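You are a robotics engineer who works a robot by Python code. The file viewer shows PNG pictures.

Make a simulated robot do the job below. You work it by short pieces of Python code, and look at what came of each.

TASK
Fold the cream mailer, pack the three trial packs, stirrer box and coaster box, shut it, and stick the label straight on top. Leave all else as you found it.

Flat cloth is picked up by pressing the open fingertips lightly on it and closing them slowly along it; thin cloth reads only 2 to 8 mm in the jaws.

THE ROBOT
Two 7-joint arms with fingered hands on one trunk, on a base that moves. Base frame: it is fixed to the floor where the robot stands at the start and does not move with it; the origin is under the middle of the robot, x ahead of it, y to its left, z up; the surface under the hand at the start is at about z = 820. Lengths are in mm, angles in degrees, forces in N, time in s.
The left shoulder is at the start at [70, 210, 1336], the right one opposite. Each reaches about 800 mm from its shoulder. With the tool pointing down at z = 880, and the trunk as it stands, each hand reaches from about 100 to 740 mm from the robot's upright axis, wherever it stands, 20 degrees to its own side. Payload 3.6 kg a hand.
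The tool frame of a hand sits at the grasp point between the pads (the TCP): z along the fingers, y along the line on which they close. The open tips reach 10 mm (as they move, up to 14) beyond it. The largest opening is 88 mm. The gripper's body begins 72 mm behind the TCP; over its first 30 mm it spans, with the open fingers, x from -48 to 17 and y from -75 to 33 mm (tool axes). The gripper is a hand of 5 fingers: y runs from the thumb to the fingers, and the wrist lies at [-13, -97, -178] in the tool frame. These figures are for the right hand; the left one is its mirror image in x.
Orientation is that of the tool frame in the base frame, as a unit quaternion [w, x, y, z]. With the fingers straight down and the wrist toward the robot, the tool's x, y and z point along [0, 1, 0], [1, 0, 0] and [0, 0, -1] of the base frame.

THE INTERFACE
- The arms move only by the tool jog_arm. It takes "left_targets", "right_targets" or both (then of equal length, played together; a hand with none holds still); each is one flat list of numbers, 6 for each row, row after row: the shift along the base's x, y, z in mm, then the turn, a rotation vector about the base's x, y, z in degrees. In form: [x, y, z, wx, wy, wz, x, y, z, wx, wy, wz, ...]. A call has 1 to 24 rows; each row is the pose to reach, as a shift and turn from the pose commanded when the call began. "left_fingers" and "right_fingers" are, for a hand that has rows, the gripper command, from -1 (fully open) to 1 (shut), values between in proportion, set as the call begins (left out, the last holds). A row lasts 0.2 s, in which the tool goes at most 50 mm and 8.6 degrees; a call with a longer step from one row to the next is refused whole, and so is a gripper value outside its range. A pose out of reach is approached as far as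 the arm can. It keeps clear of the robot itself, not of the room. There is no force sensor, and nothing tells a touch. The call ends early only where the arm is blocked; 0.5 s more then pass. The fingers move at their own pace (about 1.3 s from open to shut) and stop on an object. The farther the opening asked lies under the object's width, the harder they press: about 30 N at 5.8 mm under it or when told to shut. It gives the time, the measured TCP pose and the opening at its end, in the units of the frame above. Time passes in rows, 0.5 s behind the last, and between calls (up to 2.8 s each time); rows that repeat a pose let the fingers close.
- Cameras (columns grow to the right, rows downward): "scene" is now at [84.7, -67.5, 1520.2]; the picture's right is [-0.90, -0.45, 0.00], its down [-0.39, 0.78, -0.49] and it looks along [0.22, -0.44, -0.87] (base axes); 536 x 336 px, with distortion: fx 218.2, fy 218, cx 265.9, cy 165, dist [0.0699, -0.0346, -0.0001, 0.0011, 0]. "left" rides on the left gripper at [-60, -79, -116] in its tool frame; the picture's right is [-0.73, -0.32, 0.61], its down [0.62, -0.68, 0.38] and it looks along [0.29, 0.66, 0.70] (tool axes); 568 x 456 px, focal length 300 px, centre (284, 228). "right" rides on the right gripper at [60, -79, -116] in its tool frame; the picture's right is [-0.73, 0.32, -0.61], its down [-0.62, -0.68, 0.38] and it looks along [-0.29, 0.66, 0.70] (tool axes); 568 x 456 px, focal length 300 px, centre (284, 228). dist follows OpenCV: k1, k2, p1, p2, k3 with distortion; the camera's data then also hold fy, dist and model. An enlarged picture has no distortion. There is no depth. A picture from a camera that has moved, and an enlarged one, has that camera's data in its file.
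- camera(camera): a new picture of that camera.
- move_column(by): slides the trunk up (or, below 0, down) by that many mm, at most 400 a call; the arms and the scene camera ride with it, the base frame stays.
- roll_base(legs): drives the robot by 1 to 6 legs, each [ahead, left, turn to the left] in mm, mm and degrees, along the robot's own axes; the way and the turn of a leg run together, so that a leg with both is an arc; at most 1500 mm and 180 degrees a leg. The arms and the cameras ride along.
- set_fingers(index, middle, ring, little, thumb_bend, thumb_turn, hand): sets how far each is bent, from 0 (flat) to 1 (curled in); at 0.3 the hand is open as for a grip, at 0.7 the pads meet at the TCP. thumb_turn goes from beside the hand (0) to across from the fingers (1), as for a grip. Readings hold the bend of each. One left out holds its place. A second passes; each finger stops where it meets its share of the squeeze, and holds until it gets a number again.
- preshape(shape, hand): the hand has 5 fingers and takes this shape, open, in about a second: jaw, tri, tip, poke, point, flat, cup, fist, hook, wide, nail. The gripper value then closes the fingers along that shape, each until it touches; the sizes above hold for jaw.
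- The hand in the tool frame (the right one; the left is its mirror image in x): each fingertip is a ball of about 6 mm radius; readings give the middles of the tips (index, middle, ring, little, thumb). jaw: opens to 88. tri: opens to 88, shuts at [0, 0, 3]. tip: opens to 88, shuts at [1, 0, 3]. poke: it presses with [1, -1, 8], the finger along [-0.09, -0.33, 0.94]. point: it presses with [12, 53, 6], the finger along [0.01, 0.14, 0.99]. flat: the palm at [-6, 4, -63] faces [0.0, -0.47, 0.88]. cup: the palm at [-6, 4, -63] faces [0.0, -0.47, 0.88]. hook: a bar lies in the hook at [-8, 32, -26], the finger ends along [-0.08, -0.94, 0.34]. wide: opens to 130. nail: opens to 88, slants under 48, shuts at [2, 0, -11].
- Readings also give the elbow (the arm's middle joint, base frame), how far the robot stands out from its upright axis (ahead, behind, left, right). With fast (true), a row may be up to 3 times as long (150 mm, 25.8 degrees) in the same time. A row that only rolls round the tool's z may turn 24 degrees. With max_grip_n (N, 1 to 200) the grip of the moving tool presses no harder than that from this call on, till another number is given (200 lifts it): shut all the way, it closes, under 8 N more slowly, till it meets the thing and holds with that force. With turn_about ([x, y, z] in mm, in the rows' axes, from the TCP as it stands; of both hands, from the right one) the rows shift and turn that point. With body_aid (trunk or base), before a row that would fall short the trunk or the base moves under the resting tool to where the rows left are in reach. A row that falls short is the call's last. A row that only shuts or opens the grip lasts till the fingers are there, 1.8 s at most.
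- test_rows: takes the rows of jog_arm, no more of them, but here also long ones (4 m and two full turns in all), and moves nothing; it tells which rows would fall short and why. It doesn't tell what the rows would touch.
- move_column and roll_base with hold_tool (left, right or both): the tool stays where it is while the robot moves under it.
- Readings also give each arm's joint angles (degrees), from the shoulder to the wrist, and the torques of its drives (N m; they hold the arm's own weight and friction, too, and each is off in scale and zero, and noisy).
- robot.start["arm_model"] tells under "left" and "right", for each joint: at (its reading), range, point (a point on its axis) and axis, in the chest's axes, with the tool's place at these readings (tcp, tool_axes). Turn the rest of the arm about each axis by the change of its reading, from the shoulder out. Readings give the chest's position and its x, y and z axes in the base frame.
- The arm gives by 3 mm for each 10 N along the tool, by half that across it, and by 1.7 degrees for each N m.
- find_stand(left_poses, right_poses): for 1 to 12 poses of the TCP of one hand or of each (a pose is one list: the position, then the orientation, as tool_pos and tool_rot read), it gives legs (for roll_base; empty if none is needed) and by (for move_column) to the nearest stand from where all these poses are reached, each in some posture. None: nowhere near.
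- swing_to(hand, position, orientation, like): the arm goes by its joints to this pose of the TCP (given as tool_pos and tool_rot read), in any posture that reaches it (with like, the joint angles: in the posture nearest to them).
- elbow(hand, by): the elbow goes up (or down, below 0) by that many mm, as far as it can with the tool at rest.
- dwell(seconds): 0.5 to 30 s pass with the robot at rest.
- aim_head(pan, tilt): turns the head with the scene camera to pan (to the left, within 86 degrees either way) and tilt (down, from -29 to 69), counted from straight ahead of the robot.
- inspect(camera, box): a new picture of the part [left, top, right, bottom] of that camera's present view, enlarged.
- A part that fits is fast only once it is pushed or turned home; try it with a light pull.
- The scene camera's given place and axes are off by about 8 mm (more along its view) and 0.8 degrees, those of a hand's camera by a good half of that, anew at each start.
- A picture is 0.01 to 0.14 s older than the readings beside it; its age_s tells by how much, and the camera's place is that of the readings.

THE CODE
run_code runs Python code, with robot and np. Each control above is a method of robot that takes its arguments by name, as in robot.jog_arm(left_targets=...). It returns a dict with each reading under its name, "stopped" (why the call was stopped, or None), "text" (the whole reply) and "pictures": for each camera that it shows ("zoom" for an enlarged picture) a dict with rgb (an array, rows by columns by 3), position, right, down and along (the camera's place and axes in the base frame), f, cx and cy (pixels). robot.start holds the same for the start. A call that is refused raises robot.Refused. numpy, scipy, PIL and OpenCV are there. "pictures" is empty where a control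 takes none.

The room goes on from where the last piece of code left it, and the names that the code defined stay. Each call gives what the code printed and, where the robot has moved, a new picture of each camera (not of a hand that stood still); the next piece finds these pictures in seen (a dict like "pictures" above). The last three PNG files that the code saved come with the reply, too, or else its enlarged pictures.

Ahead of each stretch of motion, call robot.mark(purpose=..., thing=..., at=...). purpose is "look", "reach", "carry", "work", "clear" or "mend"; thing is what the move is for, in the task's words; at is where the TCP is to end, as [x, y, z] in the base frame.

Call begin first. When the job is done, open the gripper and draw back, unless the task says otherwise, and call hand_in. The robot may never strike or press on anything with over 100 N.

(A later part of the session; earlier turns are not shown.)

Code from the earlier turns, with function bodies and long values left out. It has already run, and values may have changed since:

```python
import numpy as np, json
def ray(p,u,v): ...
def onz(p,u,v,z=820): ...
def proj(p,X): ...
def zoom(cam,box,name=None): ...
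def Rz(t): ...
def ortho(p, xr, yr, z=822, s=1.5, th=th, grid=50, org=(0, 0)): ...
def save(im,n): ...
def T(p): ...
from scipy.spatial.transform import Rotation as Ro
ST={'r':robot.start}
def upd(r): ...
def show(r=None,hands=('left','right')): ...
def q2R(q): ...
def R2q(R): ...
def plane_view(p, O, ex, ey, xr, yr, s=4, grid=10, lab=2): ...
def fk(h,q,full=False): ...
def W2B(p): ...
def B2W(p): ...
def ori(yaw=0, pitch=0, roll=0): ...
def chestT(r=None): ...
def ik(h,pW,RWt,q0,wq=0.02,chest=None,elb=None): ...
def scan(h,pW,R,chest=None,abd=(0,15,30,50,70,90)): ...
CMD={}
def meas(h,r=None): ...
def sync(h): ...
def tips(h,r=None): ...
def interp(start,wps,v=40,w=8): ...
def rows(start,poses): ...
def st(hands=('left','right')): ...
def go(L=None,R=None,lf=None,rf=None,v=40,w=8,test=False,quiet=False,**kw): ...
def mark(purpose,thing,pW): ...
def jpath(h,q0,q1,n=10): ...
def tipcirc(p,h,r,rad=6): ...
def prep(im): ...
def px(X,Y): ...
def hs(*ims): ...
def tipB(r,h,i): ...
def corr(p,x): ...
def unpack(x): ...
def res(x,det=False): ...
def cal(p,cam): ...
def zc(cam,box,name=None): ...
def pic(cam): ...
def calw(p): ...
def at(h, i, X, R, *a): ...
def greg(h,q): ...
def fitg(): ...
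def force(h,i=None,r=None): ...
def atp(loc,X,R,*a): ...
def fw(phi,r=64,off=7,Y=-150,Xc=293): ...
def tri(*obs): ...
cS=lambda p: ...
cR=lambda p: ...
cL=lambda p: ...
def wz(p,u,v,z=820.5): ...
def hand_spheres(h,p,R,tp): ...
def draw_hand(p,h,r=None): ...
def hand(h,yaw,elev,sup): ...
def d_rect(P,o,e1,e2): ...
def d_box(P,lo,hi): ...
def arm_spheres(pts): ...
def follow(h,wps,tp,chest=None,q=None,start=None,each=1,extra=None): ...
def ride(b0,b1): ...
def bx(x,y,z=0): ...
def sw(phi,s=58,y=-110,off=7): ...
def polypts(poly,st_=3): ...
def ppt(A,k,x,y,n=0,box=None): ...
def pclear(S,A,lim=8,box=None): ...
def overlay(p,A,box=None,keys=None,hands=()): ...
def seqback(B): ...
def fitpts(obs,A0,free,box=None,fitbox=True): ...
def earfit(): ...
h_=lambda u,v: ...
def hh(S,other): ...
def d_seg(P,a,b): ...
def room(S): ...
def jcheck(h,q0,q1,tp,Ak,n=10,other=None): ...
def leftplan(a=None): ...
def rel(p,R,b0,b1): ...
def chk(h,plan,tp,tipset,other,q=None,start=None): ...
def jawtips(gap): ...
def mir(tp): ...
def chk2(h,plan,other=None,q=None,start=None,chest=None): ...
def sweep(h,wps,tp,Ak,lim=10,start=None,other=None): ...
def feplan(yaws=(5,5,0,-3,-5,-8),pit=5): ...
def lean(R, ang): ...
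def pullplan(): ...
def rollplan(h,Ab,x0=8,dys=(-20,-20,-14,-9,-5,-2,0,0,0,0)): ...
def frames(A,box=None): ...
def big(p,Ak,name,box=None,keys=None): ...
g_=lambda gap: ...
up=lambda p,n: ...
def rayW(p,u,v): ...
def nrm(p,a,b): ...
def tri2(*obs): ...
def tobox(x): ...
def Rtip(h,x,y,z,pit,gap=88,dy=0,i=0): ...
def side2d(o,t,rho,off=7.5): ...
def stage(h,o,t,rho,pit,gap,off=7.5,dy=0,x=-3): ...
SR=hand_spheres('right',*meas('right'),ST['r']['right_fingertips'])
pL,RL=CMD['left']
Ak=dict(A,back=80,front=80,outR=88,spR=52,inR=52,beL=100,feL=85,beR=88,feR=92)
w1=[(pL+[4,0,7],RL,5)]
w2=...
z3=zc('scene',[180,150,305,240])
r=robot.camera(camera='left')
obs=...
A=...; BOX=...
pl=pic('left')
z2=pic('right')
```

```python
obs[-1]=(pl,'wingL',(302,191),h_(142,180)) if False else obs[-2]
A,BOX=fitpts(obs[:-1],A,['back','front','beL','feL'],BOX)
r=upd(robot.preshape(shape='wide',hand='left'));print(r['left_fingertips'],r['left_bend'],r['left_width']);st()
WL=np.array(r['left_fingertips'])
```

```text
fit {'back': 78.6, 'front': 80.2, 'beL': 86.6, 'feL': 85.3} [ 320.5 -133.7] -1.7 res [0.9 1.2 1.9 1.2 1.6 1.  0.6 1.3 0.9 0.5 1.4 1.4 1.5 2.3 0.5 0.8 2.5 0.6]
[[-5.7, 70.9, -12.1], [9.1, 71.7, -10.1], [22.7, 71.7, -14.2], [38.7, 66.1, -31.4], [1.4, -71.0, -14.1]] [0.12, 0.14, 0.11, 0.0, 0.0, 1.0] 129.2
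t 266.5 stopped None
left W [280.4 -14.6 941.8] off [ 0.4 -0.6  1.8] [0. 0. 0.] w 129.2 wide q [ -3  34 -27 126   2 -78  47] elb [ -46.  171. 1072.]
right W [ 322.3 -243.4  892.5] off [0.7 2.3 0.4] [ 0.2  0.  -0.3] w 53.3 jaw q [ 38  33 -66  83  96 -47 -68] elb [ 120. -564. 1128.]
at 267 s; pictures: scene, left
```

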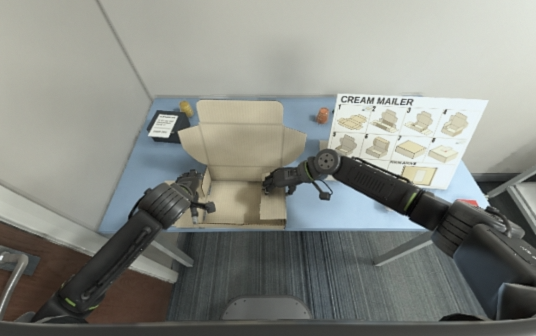

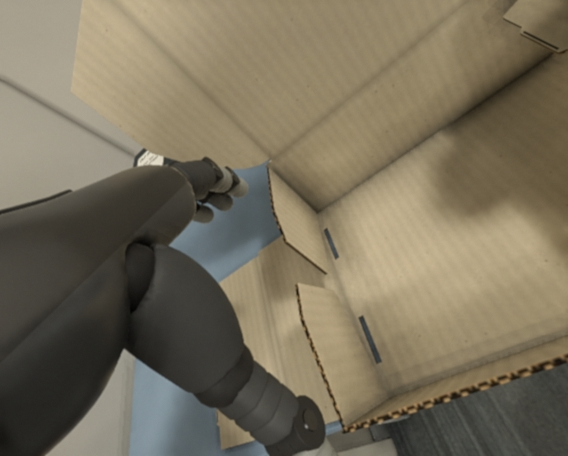

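```python
def eartop(Ak,k,r_):
    sgx=-1 if k[0]=='f' else 1;sgy=1 if k[-1]=='L' else -1
    return ppt(Ak,k,sgx*(161-3*r_/57),sgy*(130+r_),0)
def spanpose(T,M,tl,ml):
    u=(M-T)/np.linalg.norm(M-T);ul=(ml-tl)/np.linalg.norm(ml-tl)
    z=np.array([0,0,-1.]);z=z-u*(z@u);z/=np.linalg.norm(z);zl=np.array([0,0,1.]);zl=zl-ul*(zl@ul);zl/=np.linalg.norm(zl)
    R=np.c_[u,z,np.cross(u,z)]@np.c_[ul,zl,np.cross(ul,zl)].T
    return (T+M)/2-R@(tl+ml)/2,R
T=eartop(A,'feL',25)+[0,0,6.6];M=eartop(A,'beL',36)+[0,0,6.2];print(tobox(T),tobox(M),np.linalg.norm(T-M),np.linalg.norm(WL[1]-WL[4]))
ps,Rs=spanpose(T,M,WL[4],WL[1]);print(ps,np.degrees(Ro.from_matrix(Rs@ori(0,0).T).as_rotvec()))
follow('left',[(ps,Rs)],WL,extra=lambda k,S:(pclear(S,A,lim=12),hh(S,SR)))
mark('reach','left ears of the mailer',ps)
go(L=[(ps+[0,0,14],Rs,15),(ps+[0,0,3],Rs,6)])
print([tobox(t).round(1) for t in tips('left')])
z1=zc('left',[170,130,430,456]);z2=zc('right',[230,30,400,170]);z3=zc('scene',[180,160,250,235]);big(z1,A,'a.png',keys=['feL','beL']);big(z2,A,'b.png',keys=['feL','beL']);up(z3,'c.png')
```

```text
[-75.27851793 132.03973912  81.17927493] [ 66.46873758 132.16358007  82.70665323] 141.75553839086848 142.96356179110816
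[319.66706005  -6.69987601 892.12754806] [ 0.02803455 -2.22110963 -4.73042117]
0 [320.  -7. 892.] [  1  36 -30 112   8 -60  38] e0 elb [ -25.  177. 1078.] {} ({'feL': (-1, 'th_t'), 'beL': (-1, 'mi_t')}, (161, 'cam', 'ix_p'))
t 268.2 stopped None
left W [319.3  -7.7 896.1] off [-0.4 -1.   1. ] [-0.1 -0.  -0. ] w 129.4 wide q [  1  36 -30 113   9 -60  37] elb [ -28.  174. 1081.]
right W [ 322.4 -243.4  892.4] off [0.7 2.2 0.3] [ 0.2  0.  -0.3] w 53.0 jaw q [ 38  33 -66  83  96 -47 -68] elb [ 120. -564. 1128.]
[array([ 65. , 116.4,  88.6]), array([ 66.3, 131.3,  87.1]), array([ 66.3, 145.8,  90.6]), array([ 62.5, 161.4, 110.4]), array([-76.6, 129.4,  84.1])]
at 268 s; pictures: scene, left, a.png, b.png, c.png
```

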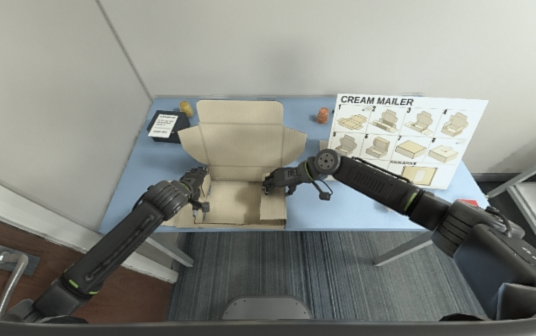

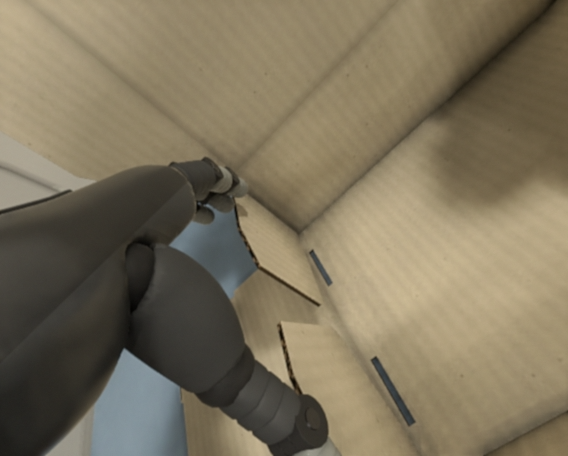

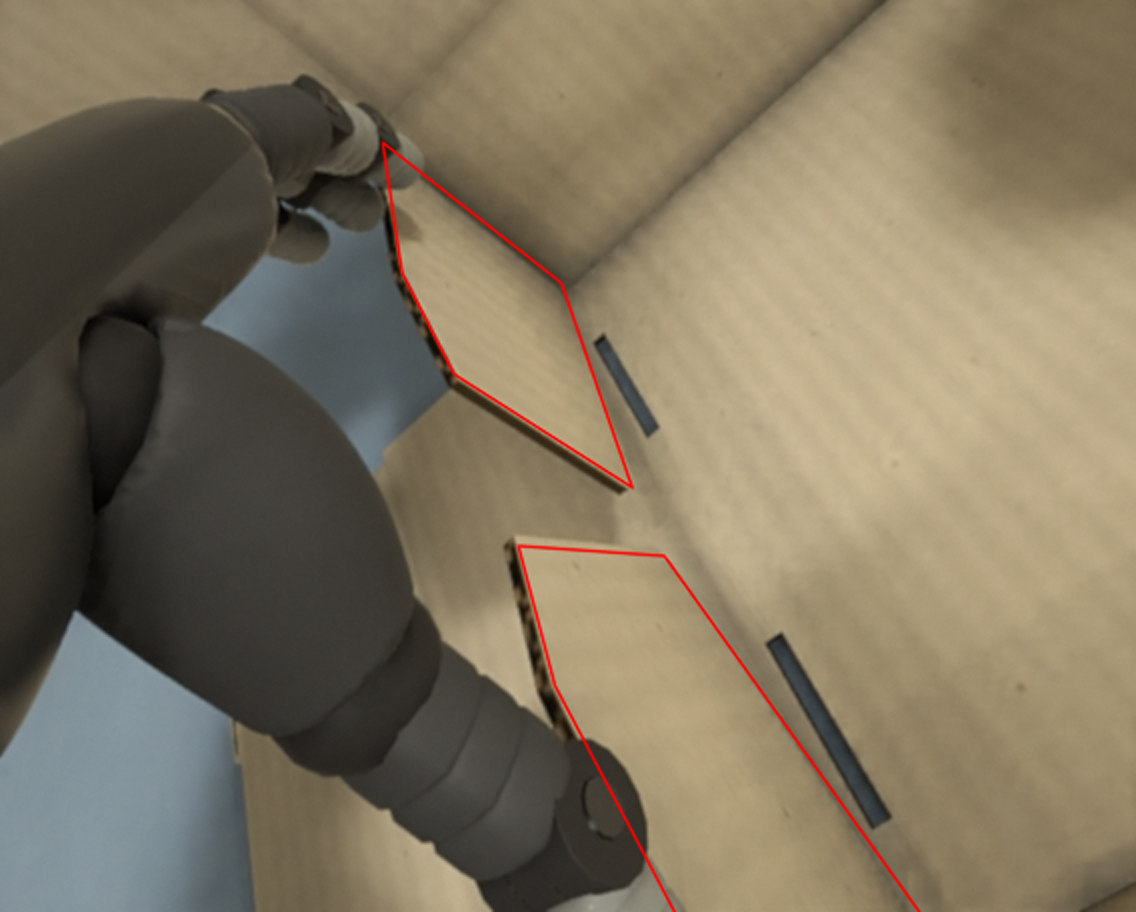

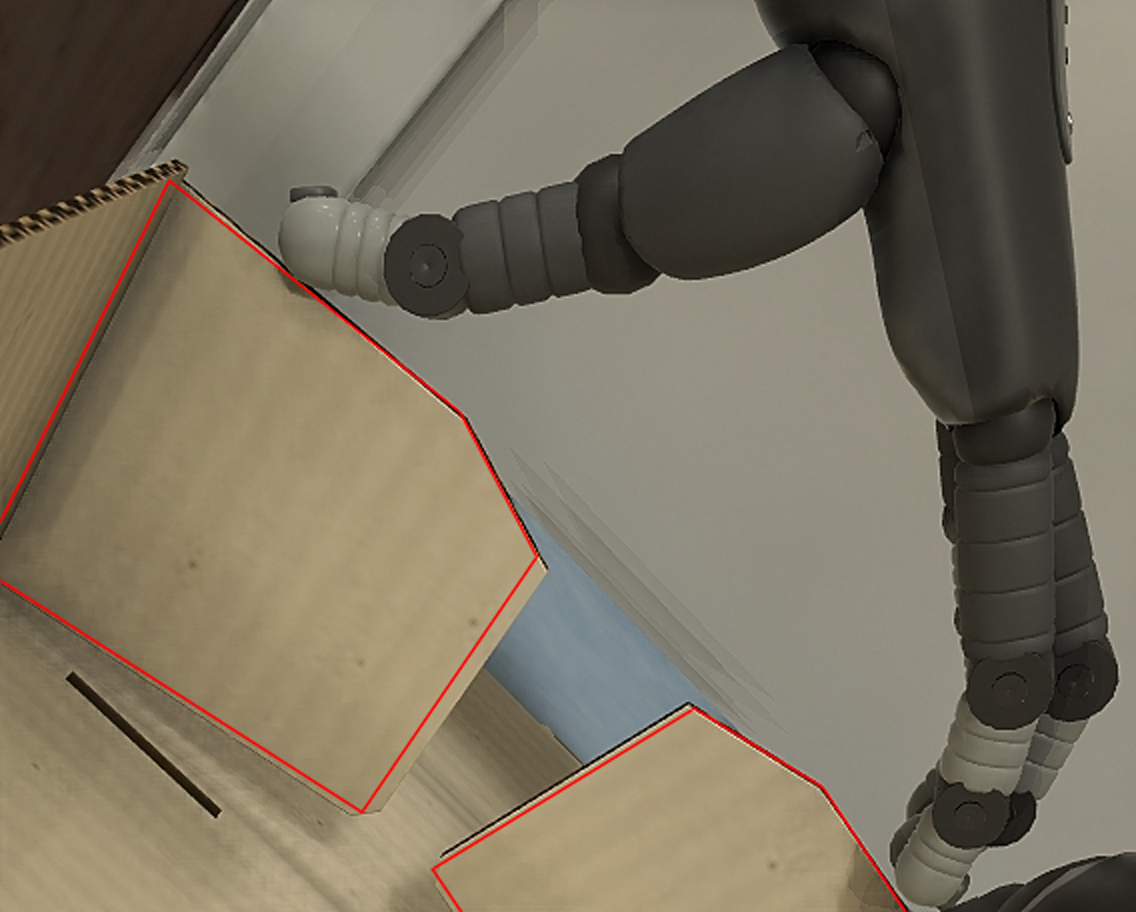

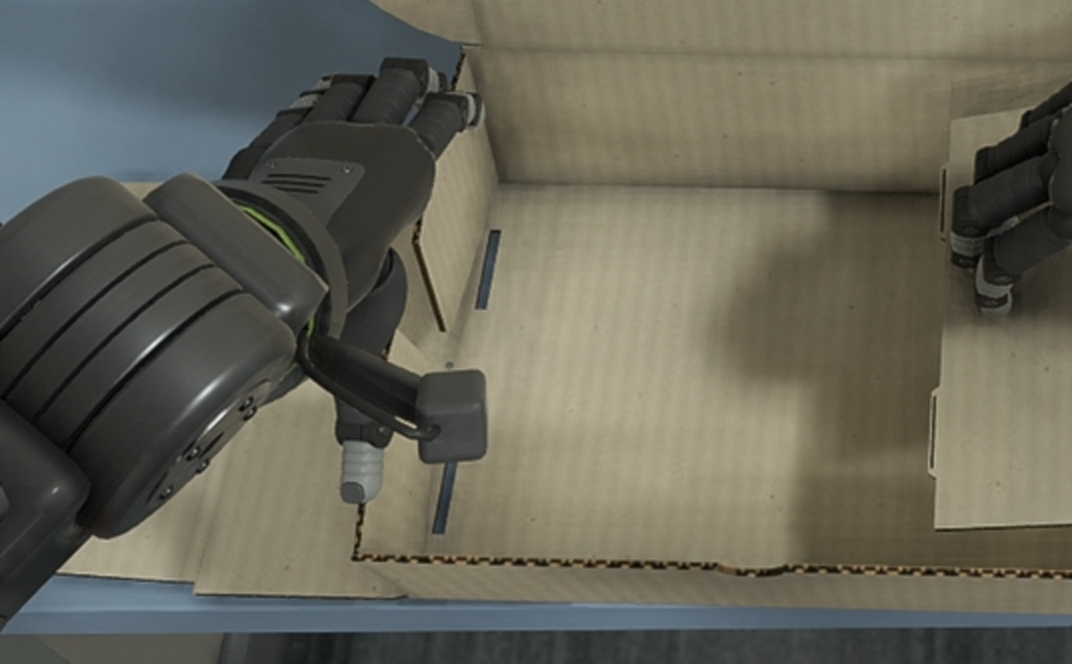

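```python
Rs2=Ro.from_rotvec(np.radians([0,1.5,-0.6])).as_matrix()@Rs
ps2=CMD['left'][0]+[0,2.8,-3.6]
mark('work','end walls of the mailer',ps2)
go(L=[(ps2+[0,0,2.5],Rs2),(ps2,Rs2)],quiet=True);print([tobox(t).round(1) for t in tips('left')],force('left'))
go(L=[(ps2,Rs2)]*2,lf=1-2*107/130,max_grip_n=22)
print([tobox(t).round(1) for t in tips('left')],force('left'),force('right',1))
Ak=dict(A,back=88,front=89)
z1=zc('left',[170,130,430,456]);z2=pic('right');z3=zc('scene',[180,150,305,240]);big(z1,Ak,'a.png',keys=['feL','beL']);big(z2,Ak,'b.png',keys=['feL','beL','front']);big(z3,Ak,'c.png',keys=['front','back'])
```

```text
[array([ 66.7, 118.3,  83.3]), array([ 67.7, 132.6,  83.3]), array([ 68.3, 147.6,  85.2]), array([ 65.1, 163.3, 105.2]), array([-74.8, 132.7,  81.9])] (array([-1.7, -1.2, -1.1]), array([-1.2, -1.6,  5.5, -1.8,  3.1,  0.1, -0.3]))
t 270.0 stopped None
left W [322.1  -5.1 895. ] off [ 2.4 -1.2  3.5] [-0.1 -0.8 -0.2] w 113.7 wide q [  1  37 -30 112  11 -60  36] elb [ -22.  179. 1083.]
right W [ 321.6 -245.3  892.4] off [0.  0.3 0.3] [ 0.   0.1 -0.3] w 52.7 jaw q [ 38  33 -66  83  96 -47 -68] elb [ 120. -564. 1128.]
[array([ 46.1, 120.1,  75.2]), array([ 63.2, 133.1,  82. ]), array([ 60.4, 148.1,  80.4]), array([ 56.6, 160.5,  97.5]), array([-37.3, 130. ,  67.4])] (array([-5.8, -0.6, -4.5]), array([-2.1, -1.1,  3.7, -0.9,  1.9,  0.5, -1.8])) (array([-0.4, -0.8,  1.8]), array([-1.6,  1.3, -0.2, -0.8,  1.3,  0.6, -0.4]))
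at 270 s; pictures: scene, left, a.png, b.png, c.png
```

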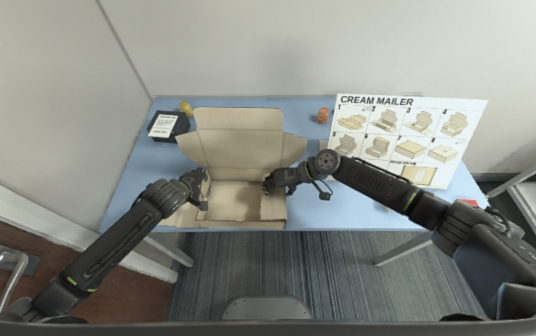

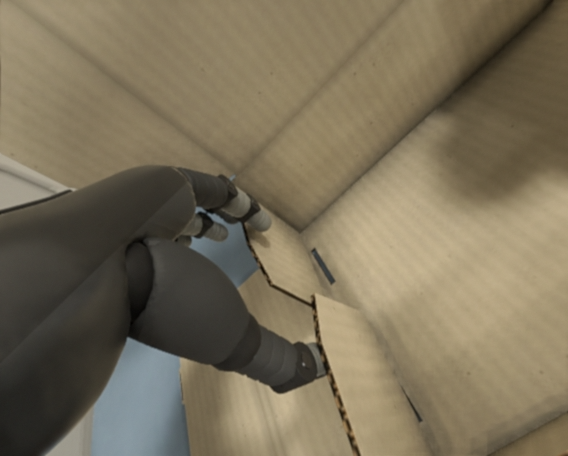

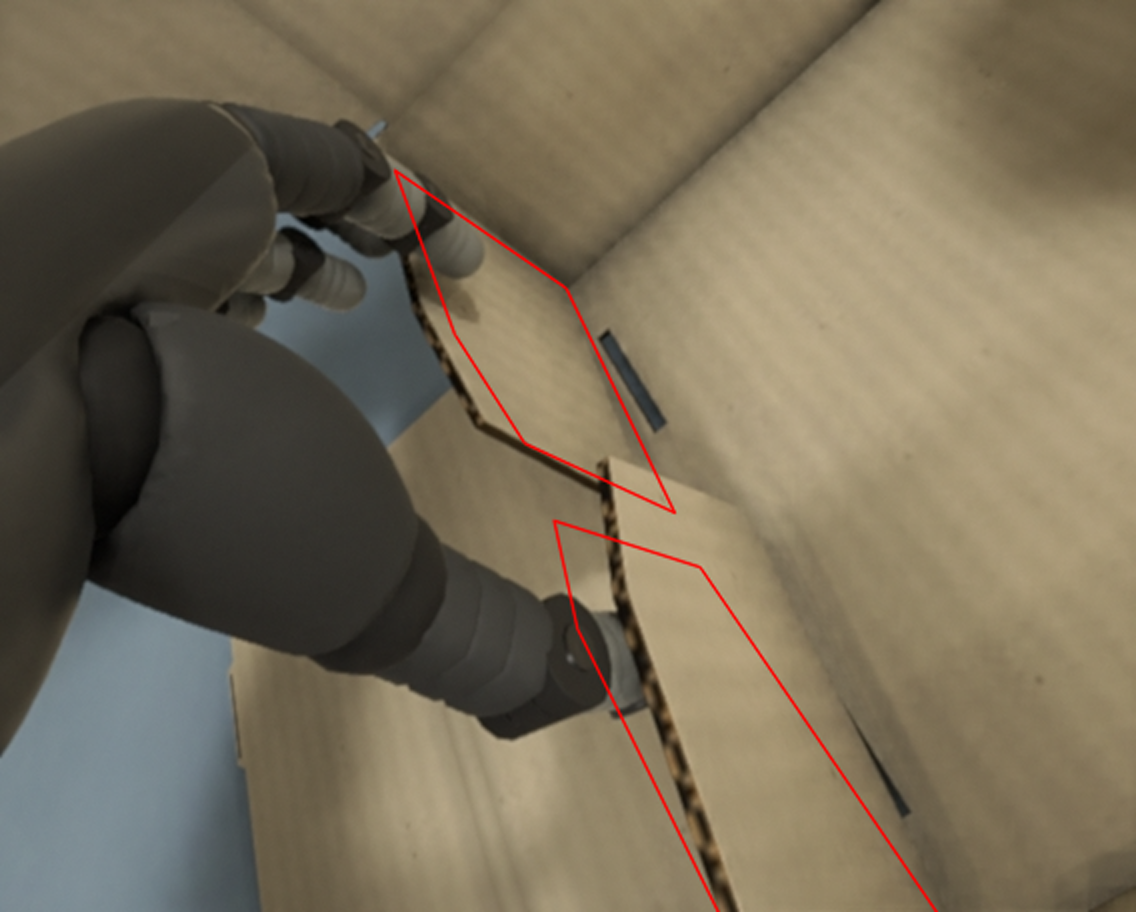

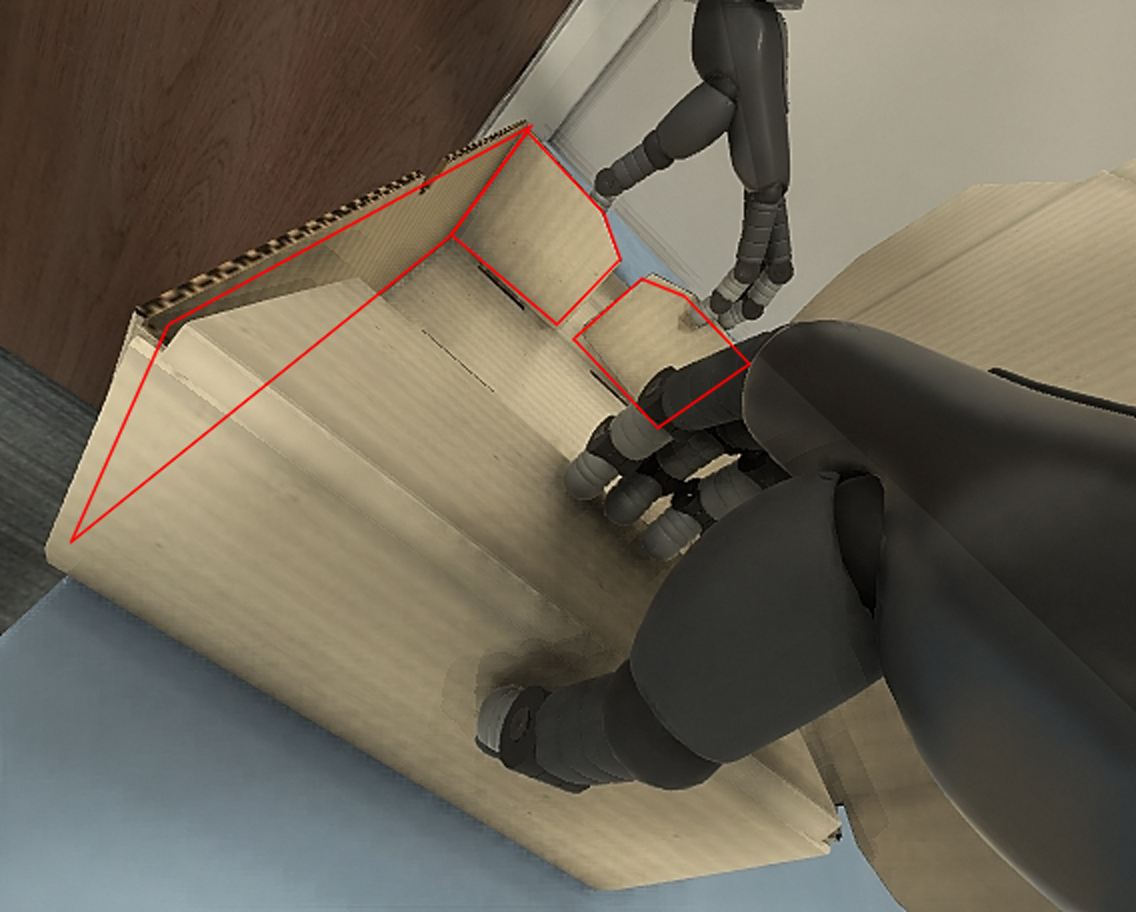

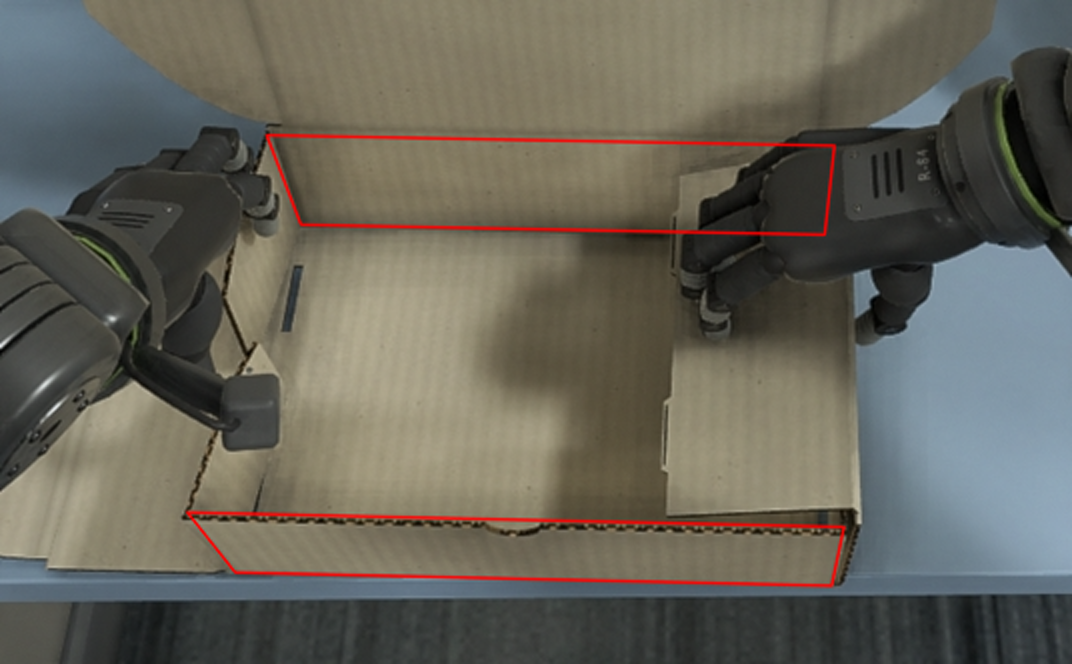

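```python
print([tobox(t).round(1) for t in tips('right')])
pL=CMD['left'][0]+[-3.5,0,-3.5]
go(L=[(pL,CMD['left'][1],4)],quiet=True);print([tobox(t).round(1) for t in tips('left')],force('left'))
S_=[(88,116,52,13,54,7.5,0),(88,130,52,9,48,7.5,0)]
ws=[stage('right',*s_) for s_ in S_]
for s_,(p,R) in zip(S_,ws): print(s_[:2],[tobox(p+R@t)[1:].round(1) for t in jawtips(s_[4])[[0,4]]])
mark('work','right side wall of the mailer',ws[-1][0])
go(R=[x+(6,) for x in ws],rf=g_(49));print(force('right',1),[tobox(t).round(1) for t in tips('right')])
z2=pic('right');z3=zc('scene',[180,150,305,240]);big(z2,Ak,'b.png',keys=['feL','beL','front']);big(z3,Ak,'c.png',keys=['front','back'])
```

```text
[array([ -1.5, -79.9,  74.4]), array([ 13. , -77.6,  74.7]), array([ 26. , -82.2,  76.1]), array([ 39. , -85.7,  86.4]), array([   5.1, -143.4,   60.2])]
[array([ 48.3, 118.4,  76. ]), array([ 57.4, 132. ,  80.5]), array([ 55.1, 146.6,  80.9]), array([ 52. , 159.3,  98.2]), array([-57.8, 131. ,  69.7])] (array([ -5.7,  -0.6, -10.7]), array([-3.5, -0.2,  2.4, -0.1,  0.8,  1.1, -2.1]))
(88, 116) [array([-79.2,  67. ]), array([-144.3,   53. ])]
(88, 130) [array([-83.8,  54.6]), array([-144.,   46.])]
t 274.0 stopped None
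left W [317.   -4.3 894. ] off [ 0.9 -0.4  6. ] [-0.1 -1.9 -0.2] w 104.9 wide q [  0  37 -29 112   9 -59  37] elb [ -28.  178. 1082.]
right W [ 320.2 -245.2  881.2] off [1.1 2.2 6.6] [ 1.4 -0.1 -0.3] w 49.2 jaw q [ 38  33 -68  82  92 -46 -64] elb [ 121. -559. 1129.]
(array([ -0.1,  -0.9, -11.4]), array([-0.8,  0.5, -0. , -1.3,  1.2,  0.3,  0.1])) [array([ -2.5, -81. ,  61.5]), array([ 13.3, -78. ,  62.2]), array([ 26. , -84. ,  64.5]), array([ 38.1, -85.7,  74.1]), array([   2.6, -140.6,   51.7])]
at 274 s; pictures: scene, right, left, b.png, c.png
```

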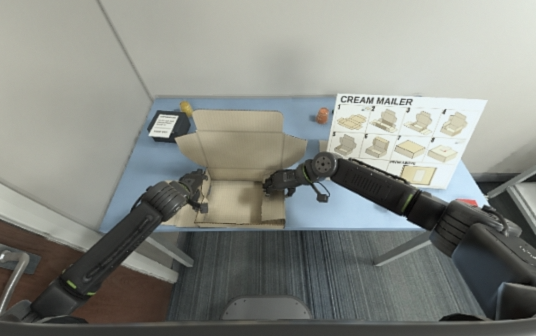

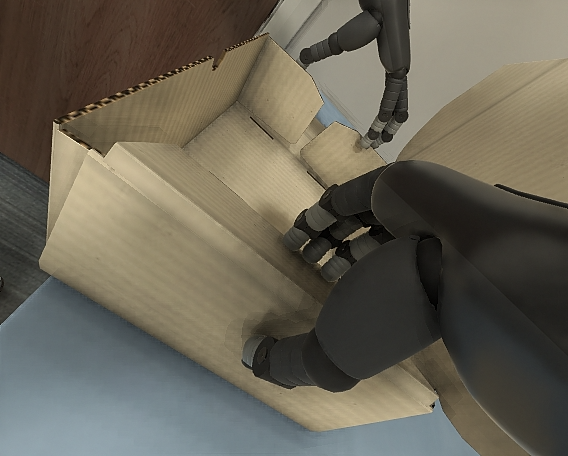

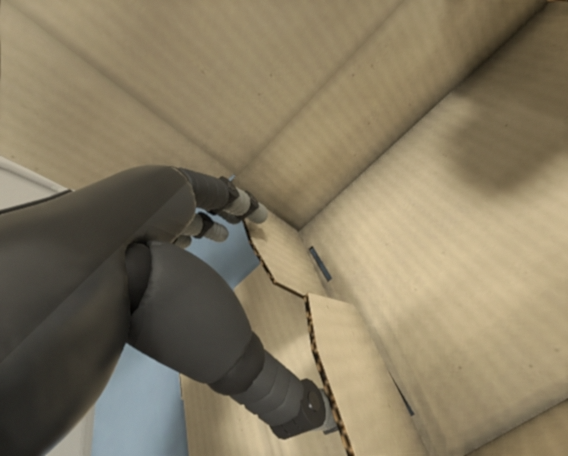

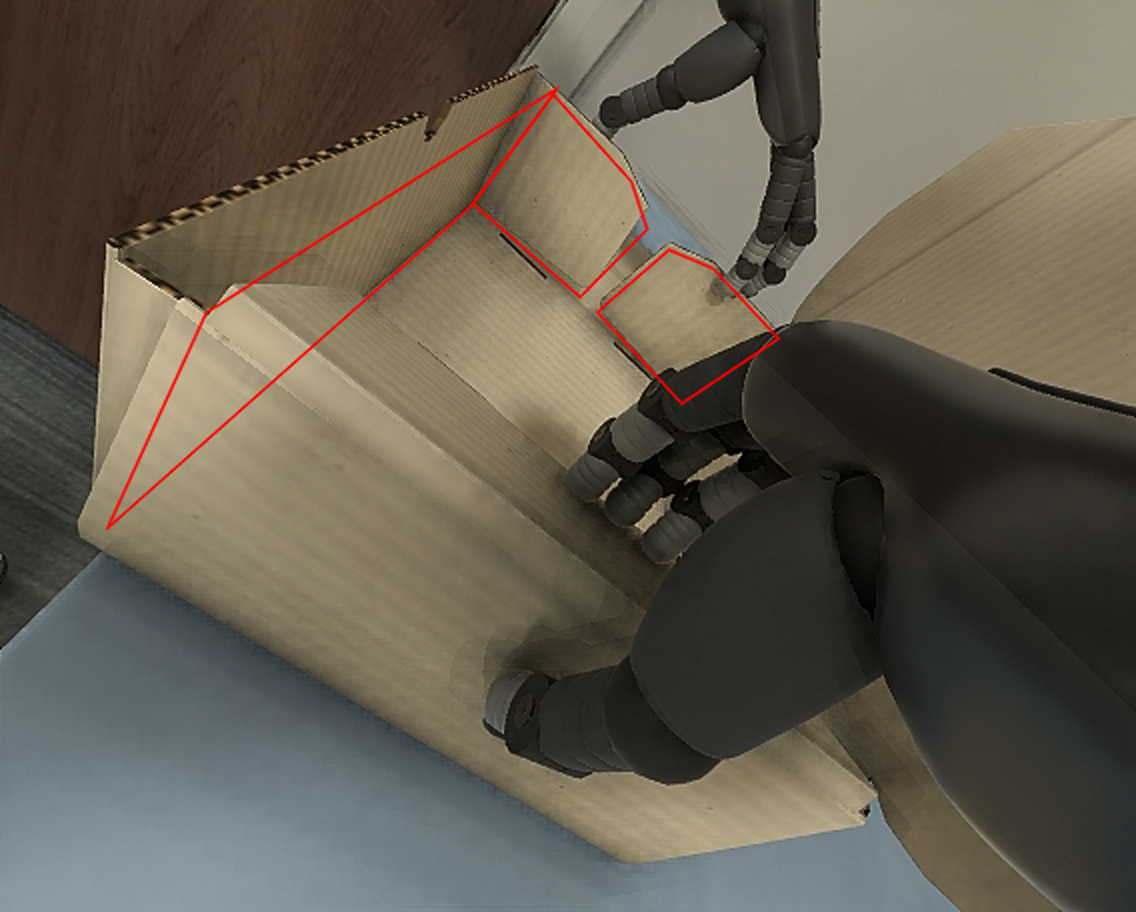

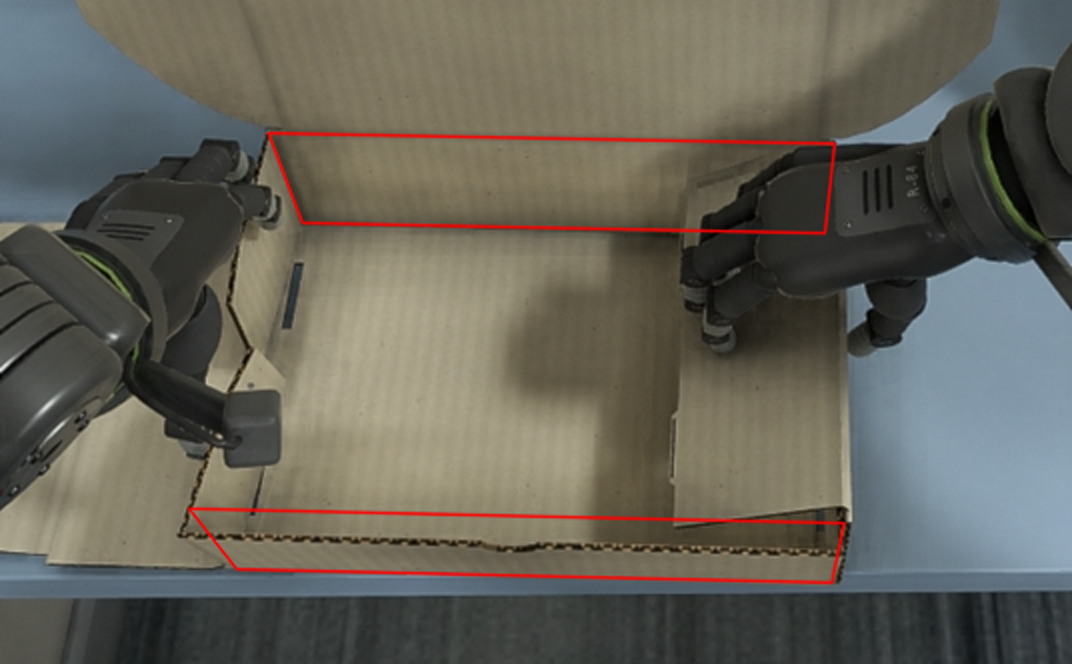

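```python
print(ST['r']['left_fingertips'],ST['r']['left_bend'])
def about(h,P,rv,d=(0,0,0)):
    D=Ro.from_rotvec(np.radians(rv)).as_matrix();p,R=CMD[h];return (P+D@(p-P)+np.array(d,float),D@R)
mark('mend','front wall of the mailer',CMD['left'][0])
r=upd(robot.set_fingers(hand='left',thumb_bend=0));print(r['left_fingertips'],r['left_bend'],[tobox(t).round(1) for t in tips('left')])
th_=tobox(tips('left')[4]);mi=tips('left')[1];ang=np.degrees((85.5-th_[2])/(tobox(mi)[0]-th_[0]));print(ang)
go(L=[about('left',mi,[0,ang,0])],R=[(CMD['right'][0]+[0,0,8],CMD['right'][1],5)])
print([tobox(t).round(1) for t in tips('left')],force('left'),force('right',1))
Ak=dict(A,back=87,front=79,feL=90)
z1=zc('left',[170,130,430,456]);z2=zc('right',[230,10,420,170]);z3=zc('scene',[180,160,250,235]);big(z1,Ak,'a.png',keys=['feL','beL']);big(z2,Ak,'b.png',keys=['feL','beL']);big(z3,Ak,'c.png',keys=['front','back'])
```

```text
[[-5.0, 54.8, -1.6], [9.2, 63.7, -4.8], [23.3, 60.4, -5.9], [35.8, 57.2, -23.3], [0.7, -50.8, 0.2]] [0.28, 0.2, 0.22, 0.18, 0.09, 1.0]
[[-4.5, 56.2, -2.8], [8.9, 68.2, -7.0], [23.3, 60.4, -5.9], [35.8, 57.2, -23.3], [9.6, -64.9, -6.5]] [0.26, 0.18, 0.22, 0.18, 0.0, 1.0] [array([ 48.5, 120.9,  76.4]), array([ 61.2, 133.5,  81.1]), array([ 54.4, 148.4,  79.7]), array([ 51.3, 161.1,  97. ]), array([-71.5, 142.7,  75.1])]
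4.485793358730928
t 276.6 stopped None
left W [315.1  -4.2 897.4] off [-0.1 -0.3  3.9] [-0.3 -1.4 -0. ] w 107.8 fingers q [  3  37 -30 112  15 -64  35] elb [ -15.  180. 1087.]
right W [ 320.5 -245.8  883.8] off [1.4 1.6 1.2] [ 0.5 -0.1 -0.3] w 47.8 jaw q [ 39  33 -68  84  91 -46 -62] elb [ 121. -561. 1131.]
[array([ 46.6, 121.2,  75.7]), array([ 62.6, 134.2,  81.1]), array([ 52.7, 148.7,  78.4]), array([ 51. , 161.5,  95.7]), array([-73.1, 143. ,  84.1])] (array([-6. , -0.2, -6.7]), array([-4.3, -1.6,  3.3, -0.2,  0.7,  0.8, -1.5])) (array([-1.6, -5.9, -0.7]), array([-2.4,  0.2,  1.1, -2.4,  1.9,  0.3, -1.3]))
at 277 s; pictures: scene, left, a.png, b.png, c.png
```

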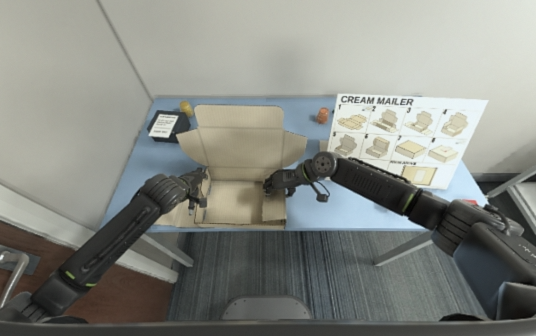

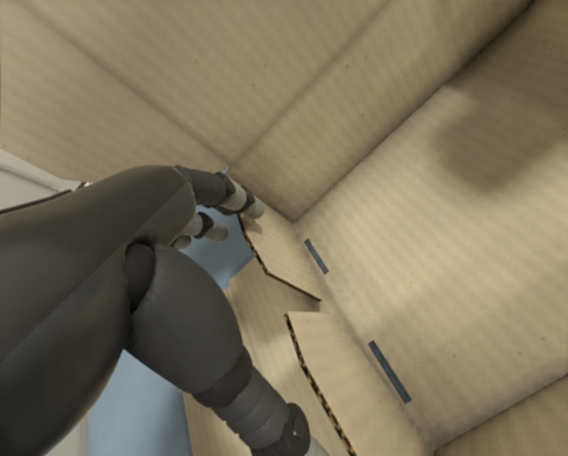

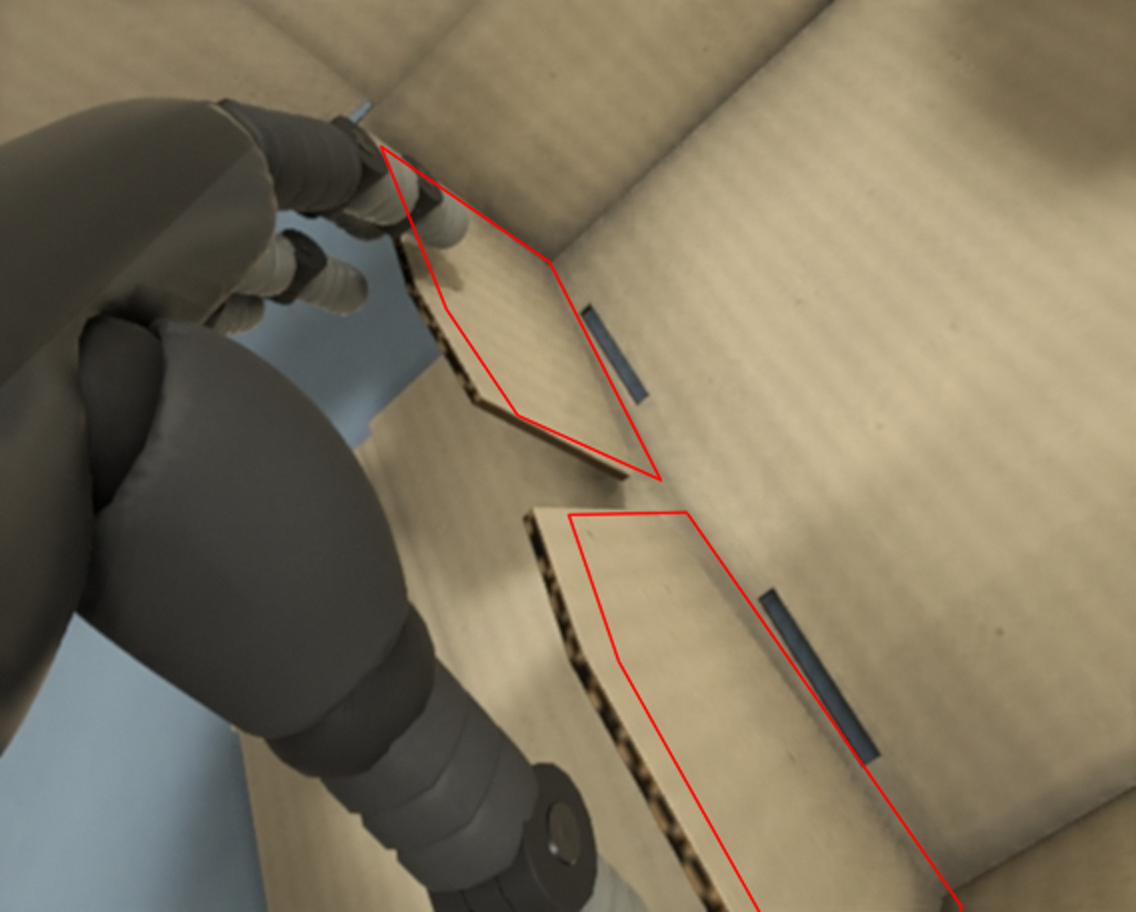

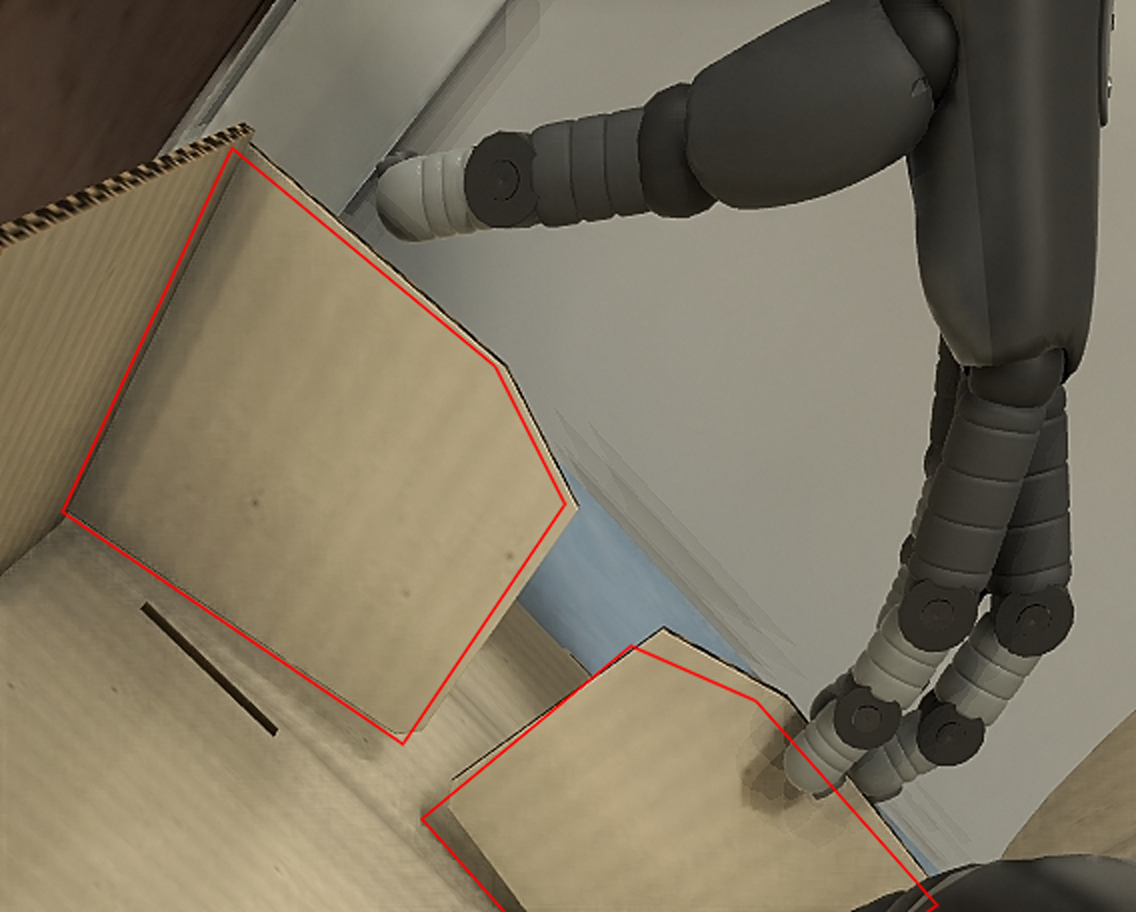

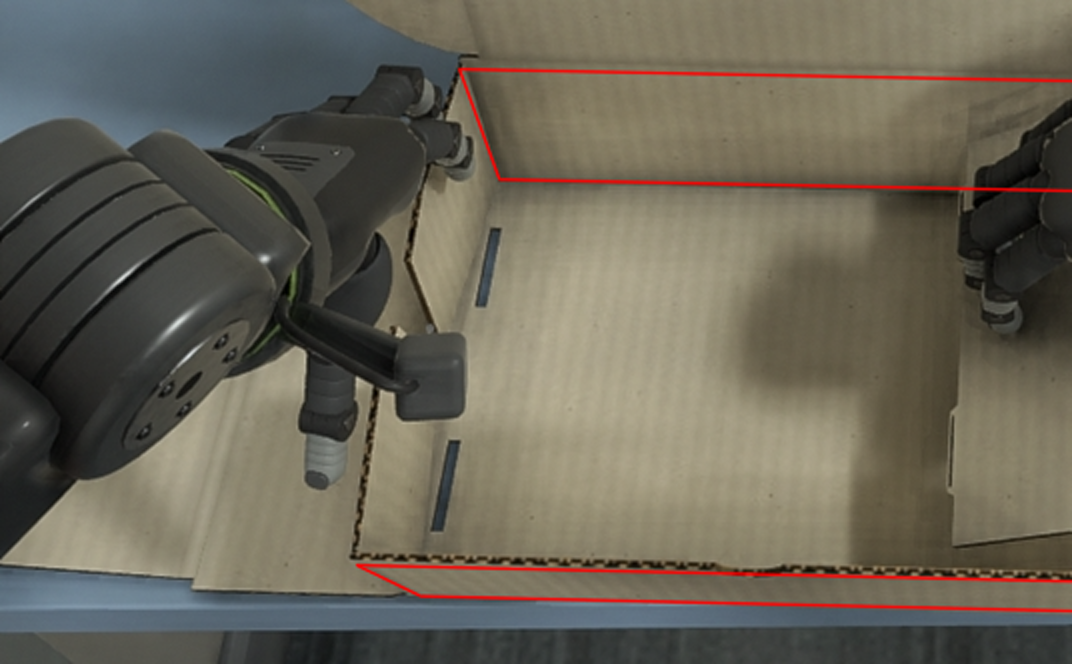

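```python
r=upd(robot.set_fingers(hand='left',thumb_bend=0,thumb_turn=1));print(r['left_fingertips'],r['left_bend'],[tobox(t).round(1) for t in tips('left')])
th_=tobox(tips('left')[4]);mi=tips('left')[1];Ls=tobox(mi)[0]-th_[0]
yaw=np.degrees((th_[1]-133.5)/Ls);print('yaw',yaw)
d=np.array([-4,0,-2.5]);ang=np.degrees((81.6-(th_[2]-1.3))/Ls);print(ang)
mark('work','end walls of the mailer',CMD['left'][0]+d)
go(L=[about('left',mi,[0,0.8,yaw],d),about('left',mi,[0,ang,yaw],d)],max_grip_n=40)
print([tobox(t).round(1) for t in tips('left')],force('left'),force('right',1))
z1=zc('left',[170,130,430,456]);z2=zc('right',[230,10,420,170]);z3=zc('scene',[180,160,250,235]);big(z1,Ak,'a.png',keys=['feL','beL']);big(z2,Ak,'b.png',keys=['feL','beL']);big(z3,Ak,'c.png',keys=['front','back'])
```

```text
[[-4.5, 56.2, -2.8], [9.4, 71.1, -8.9], [23.3, 60.4, -5.9], [35.8, 57.2, -23.3], [-1.5, -66.2, -7.0]] [0.26, 0.16, 0.22, 0.18, 0.0, 1.0] [array([ 46.6, 121.3,  75.7]), array([ 62.6, 134.3,  81.1]), array([ 52.7, 148.8,  78.4]), array([ 51. , 161.6,  95.7]), array([-75.1, 132.1,  84.7])]
yaw -0.564596994380589
-0.7660487475323742
t 278.7 stopped None
left W [311.6  -3.6 896.1] off [ 0.3 -0.4  6.1] [ 0.  -1.4 -0.2] w 108.3 fingers q [  2  38 -30 112  14 -63  35] elb [ -21.  180. 1088.]
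right W [ 319.8 -245.9  883.8] off [0.7 1.5 1.2] [ 0.5 -0.1 -0.2] w 48.2 jaw q [ 39  33 -68  84  91 -46 -62] elb [ 121. -561. 1131.]
[array([ 43. , 120.9,  75. ]), array([ 59.2, 134.1,  81.8]), array([ 49.4, 148.3,  77.9]), array([ 47.7, 161.1,  95.4]), array([-78.6, 132. ,  82.6])] (array([ -5.2,  -0.9, -10.1]), array([-3.4, -1.6,  2. ,  0.2,  0.1,  0.5, -1.4])) (array([ 0.1, -5. , -0.6]), array([-1.8,  1.5,  0. , -0.7,  1.2,  0.7, -0.7]))
at 279 s; pictures: scene, left, a.png, b.png, c.png
```

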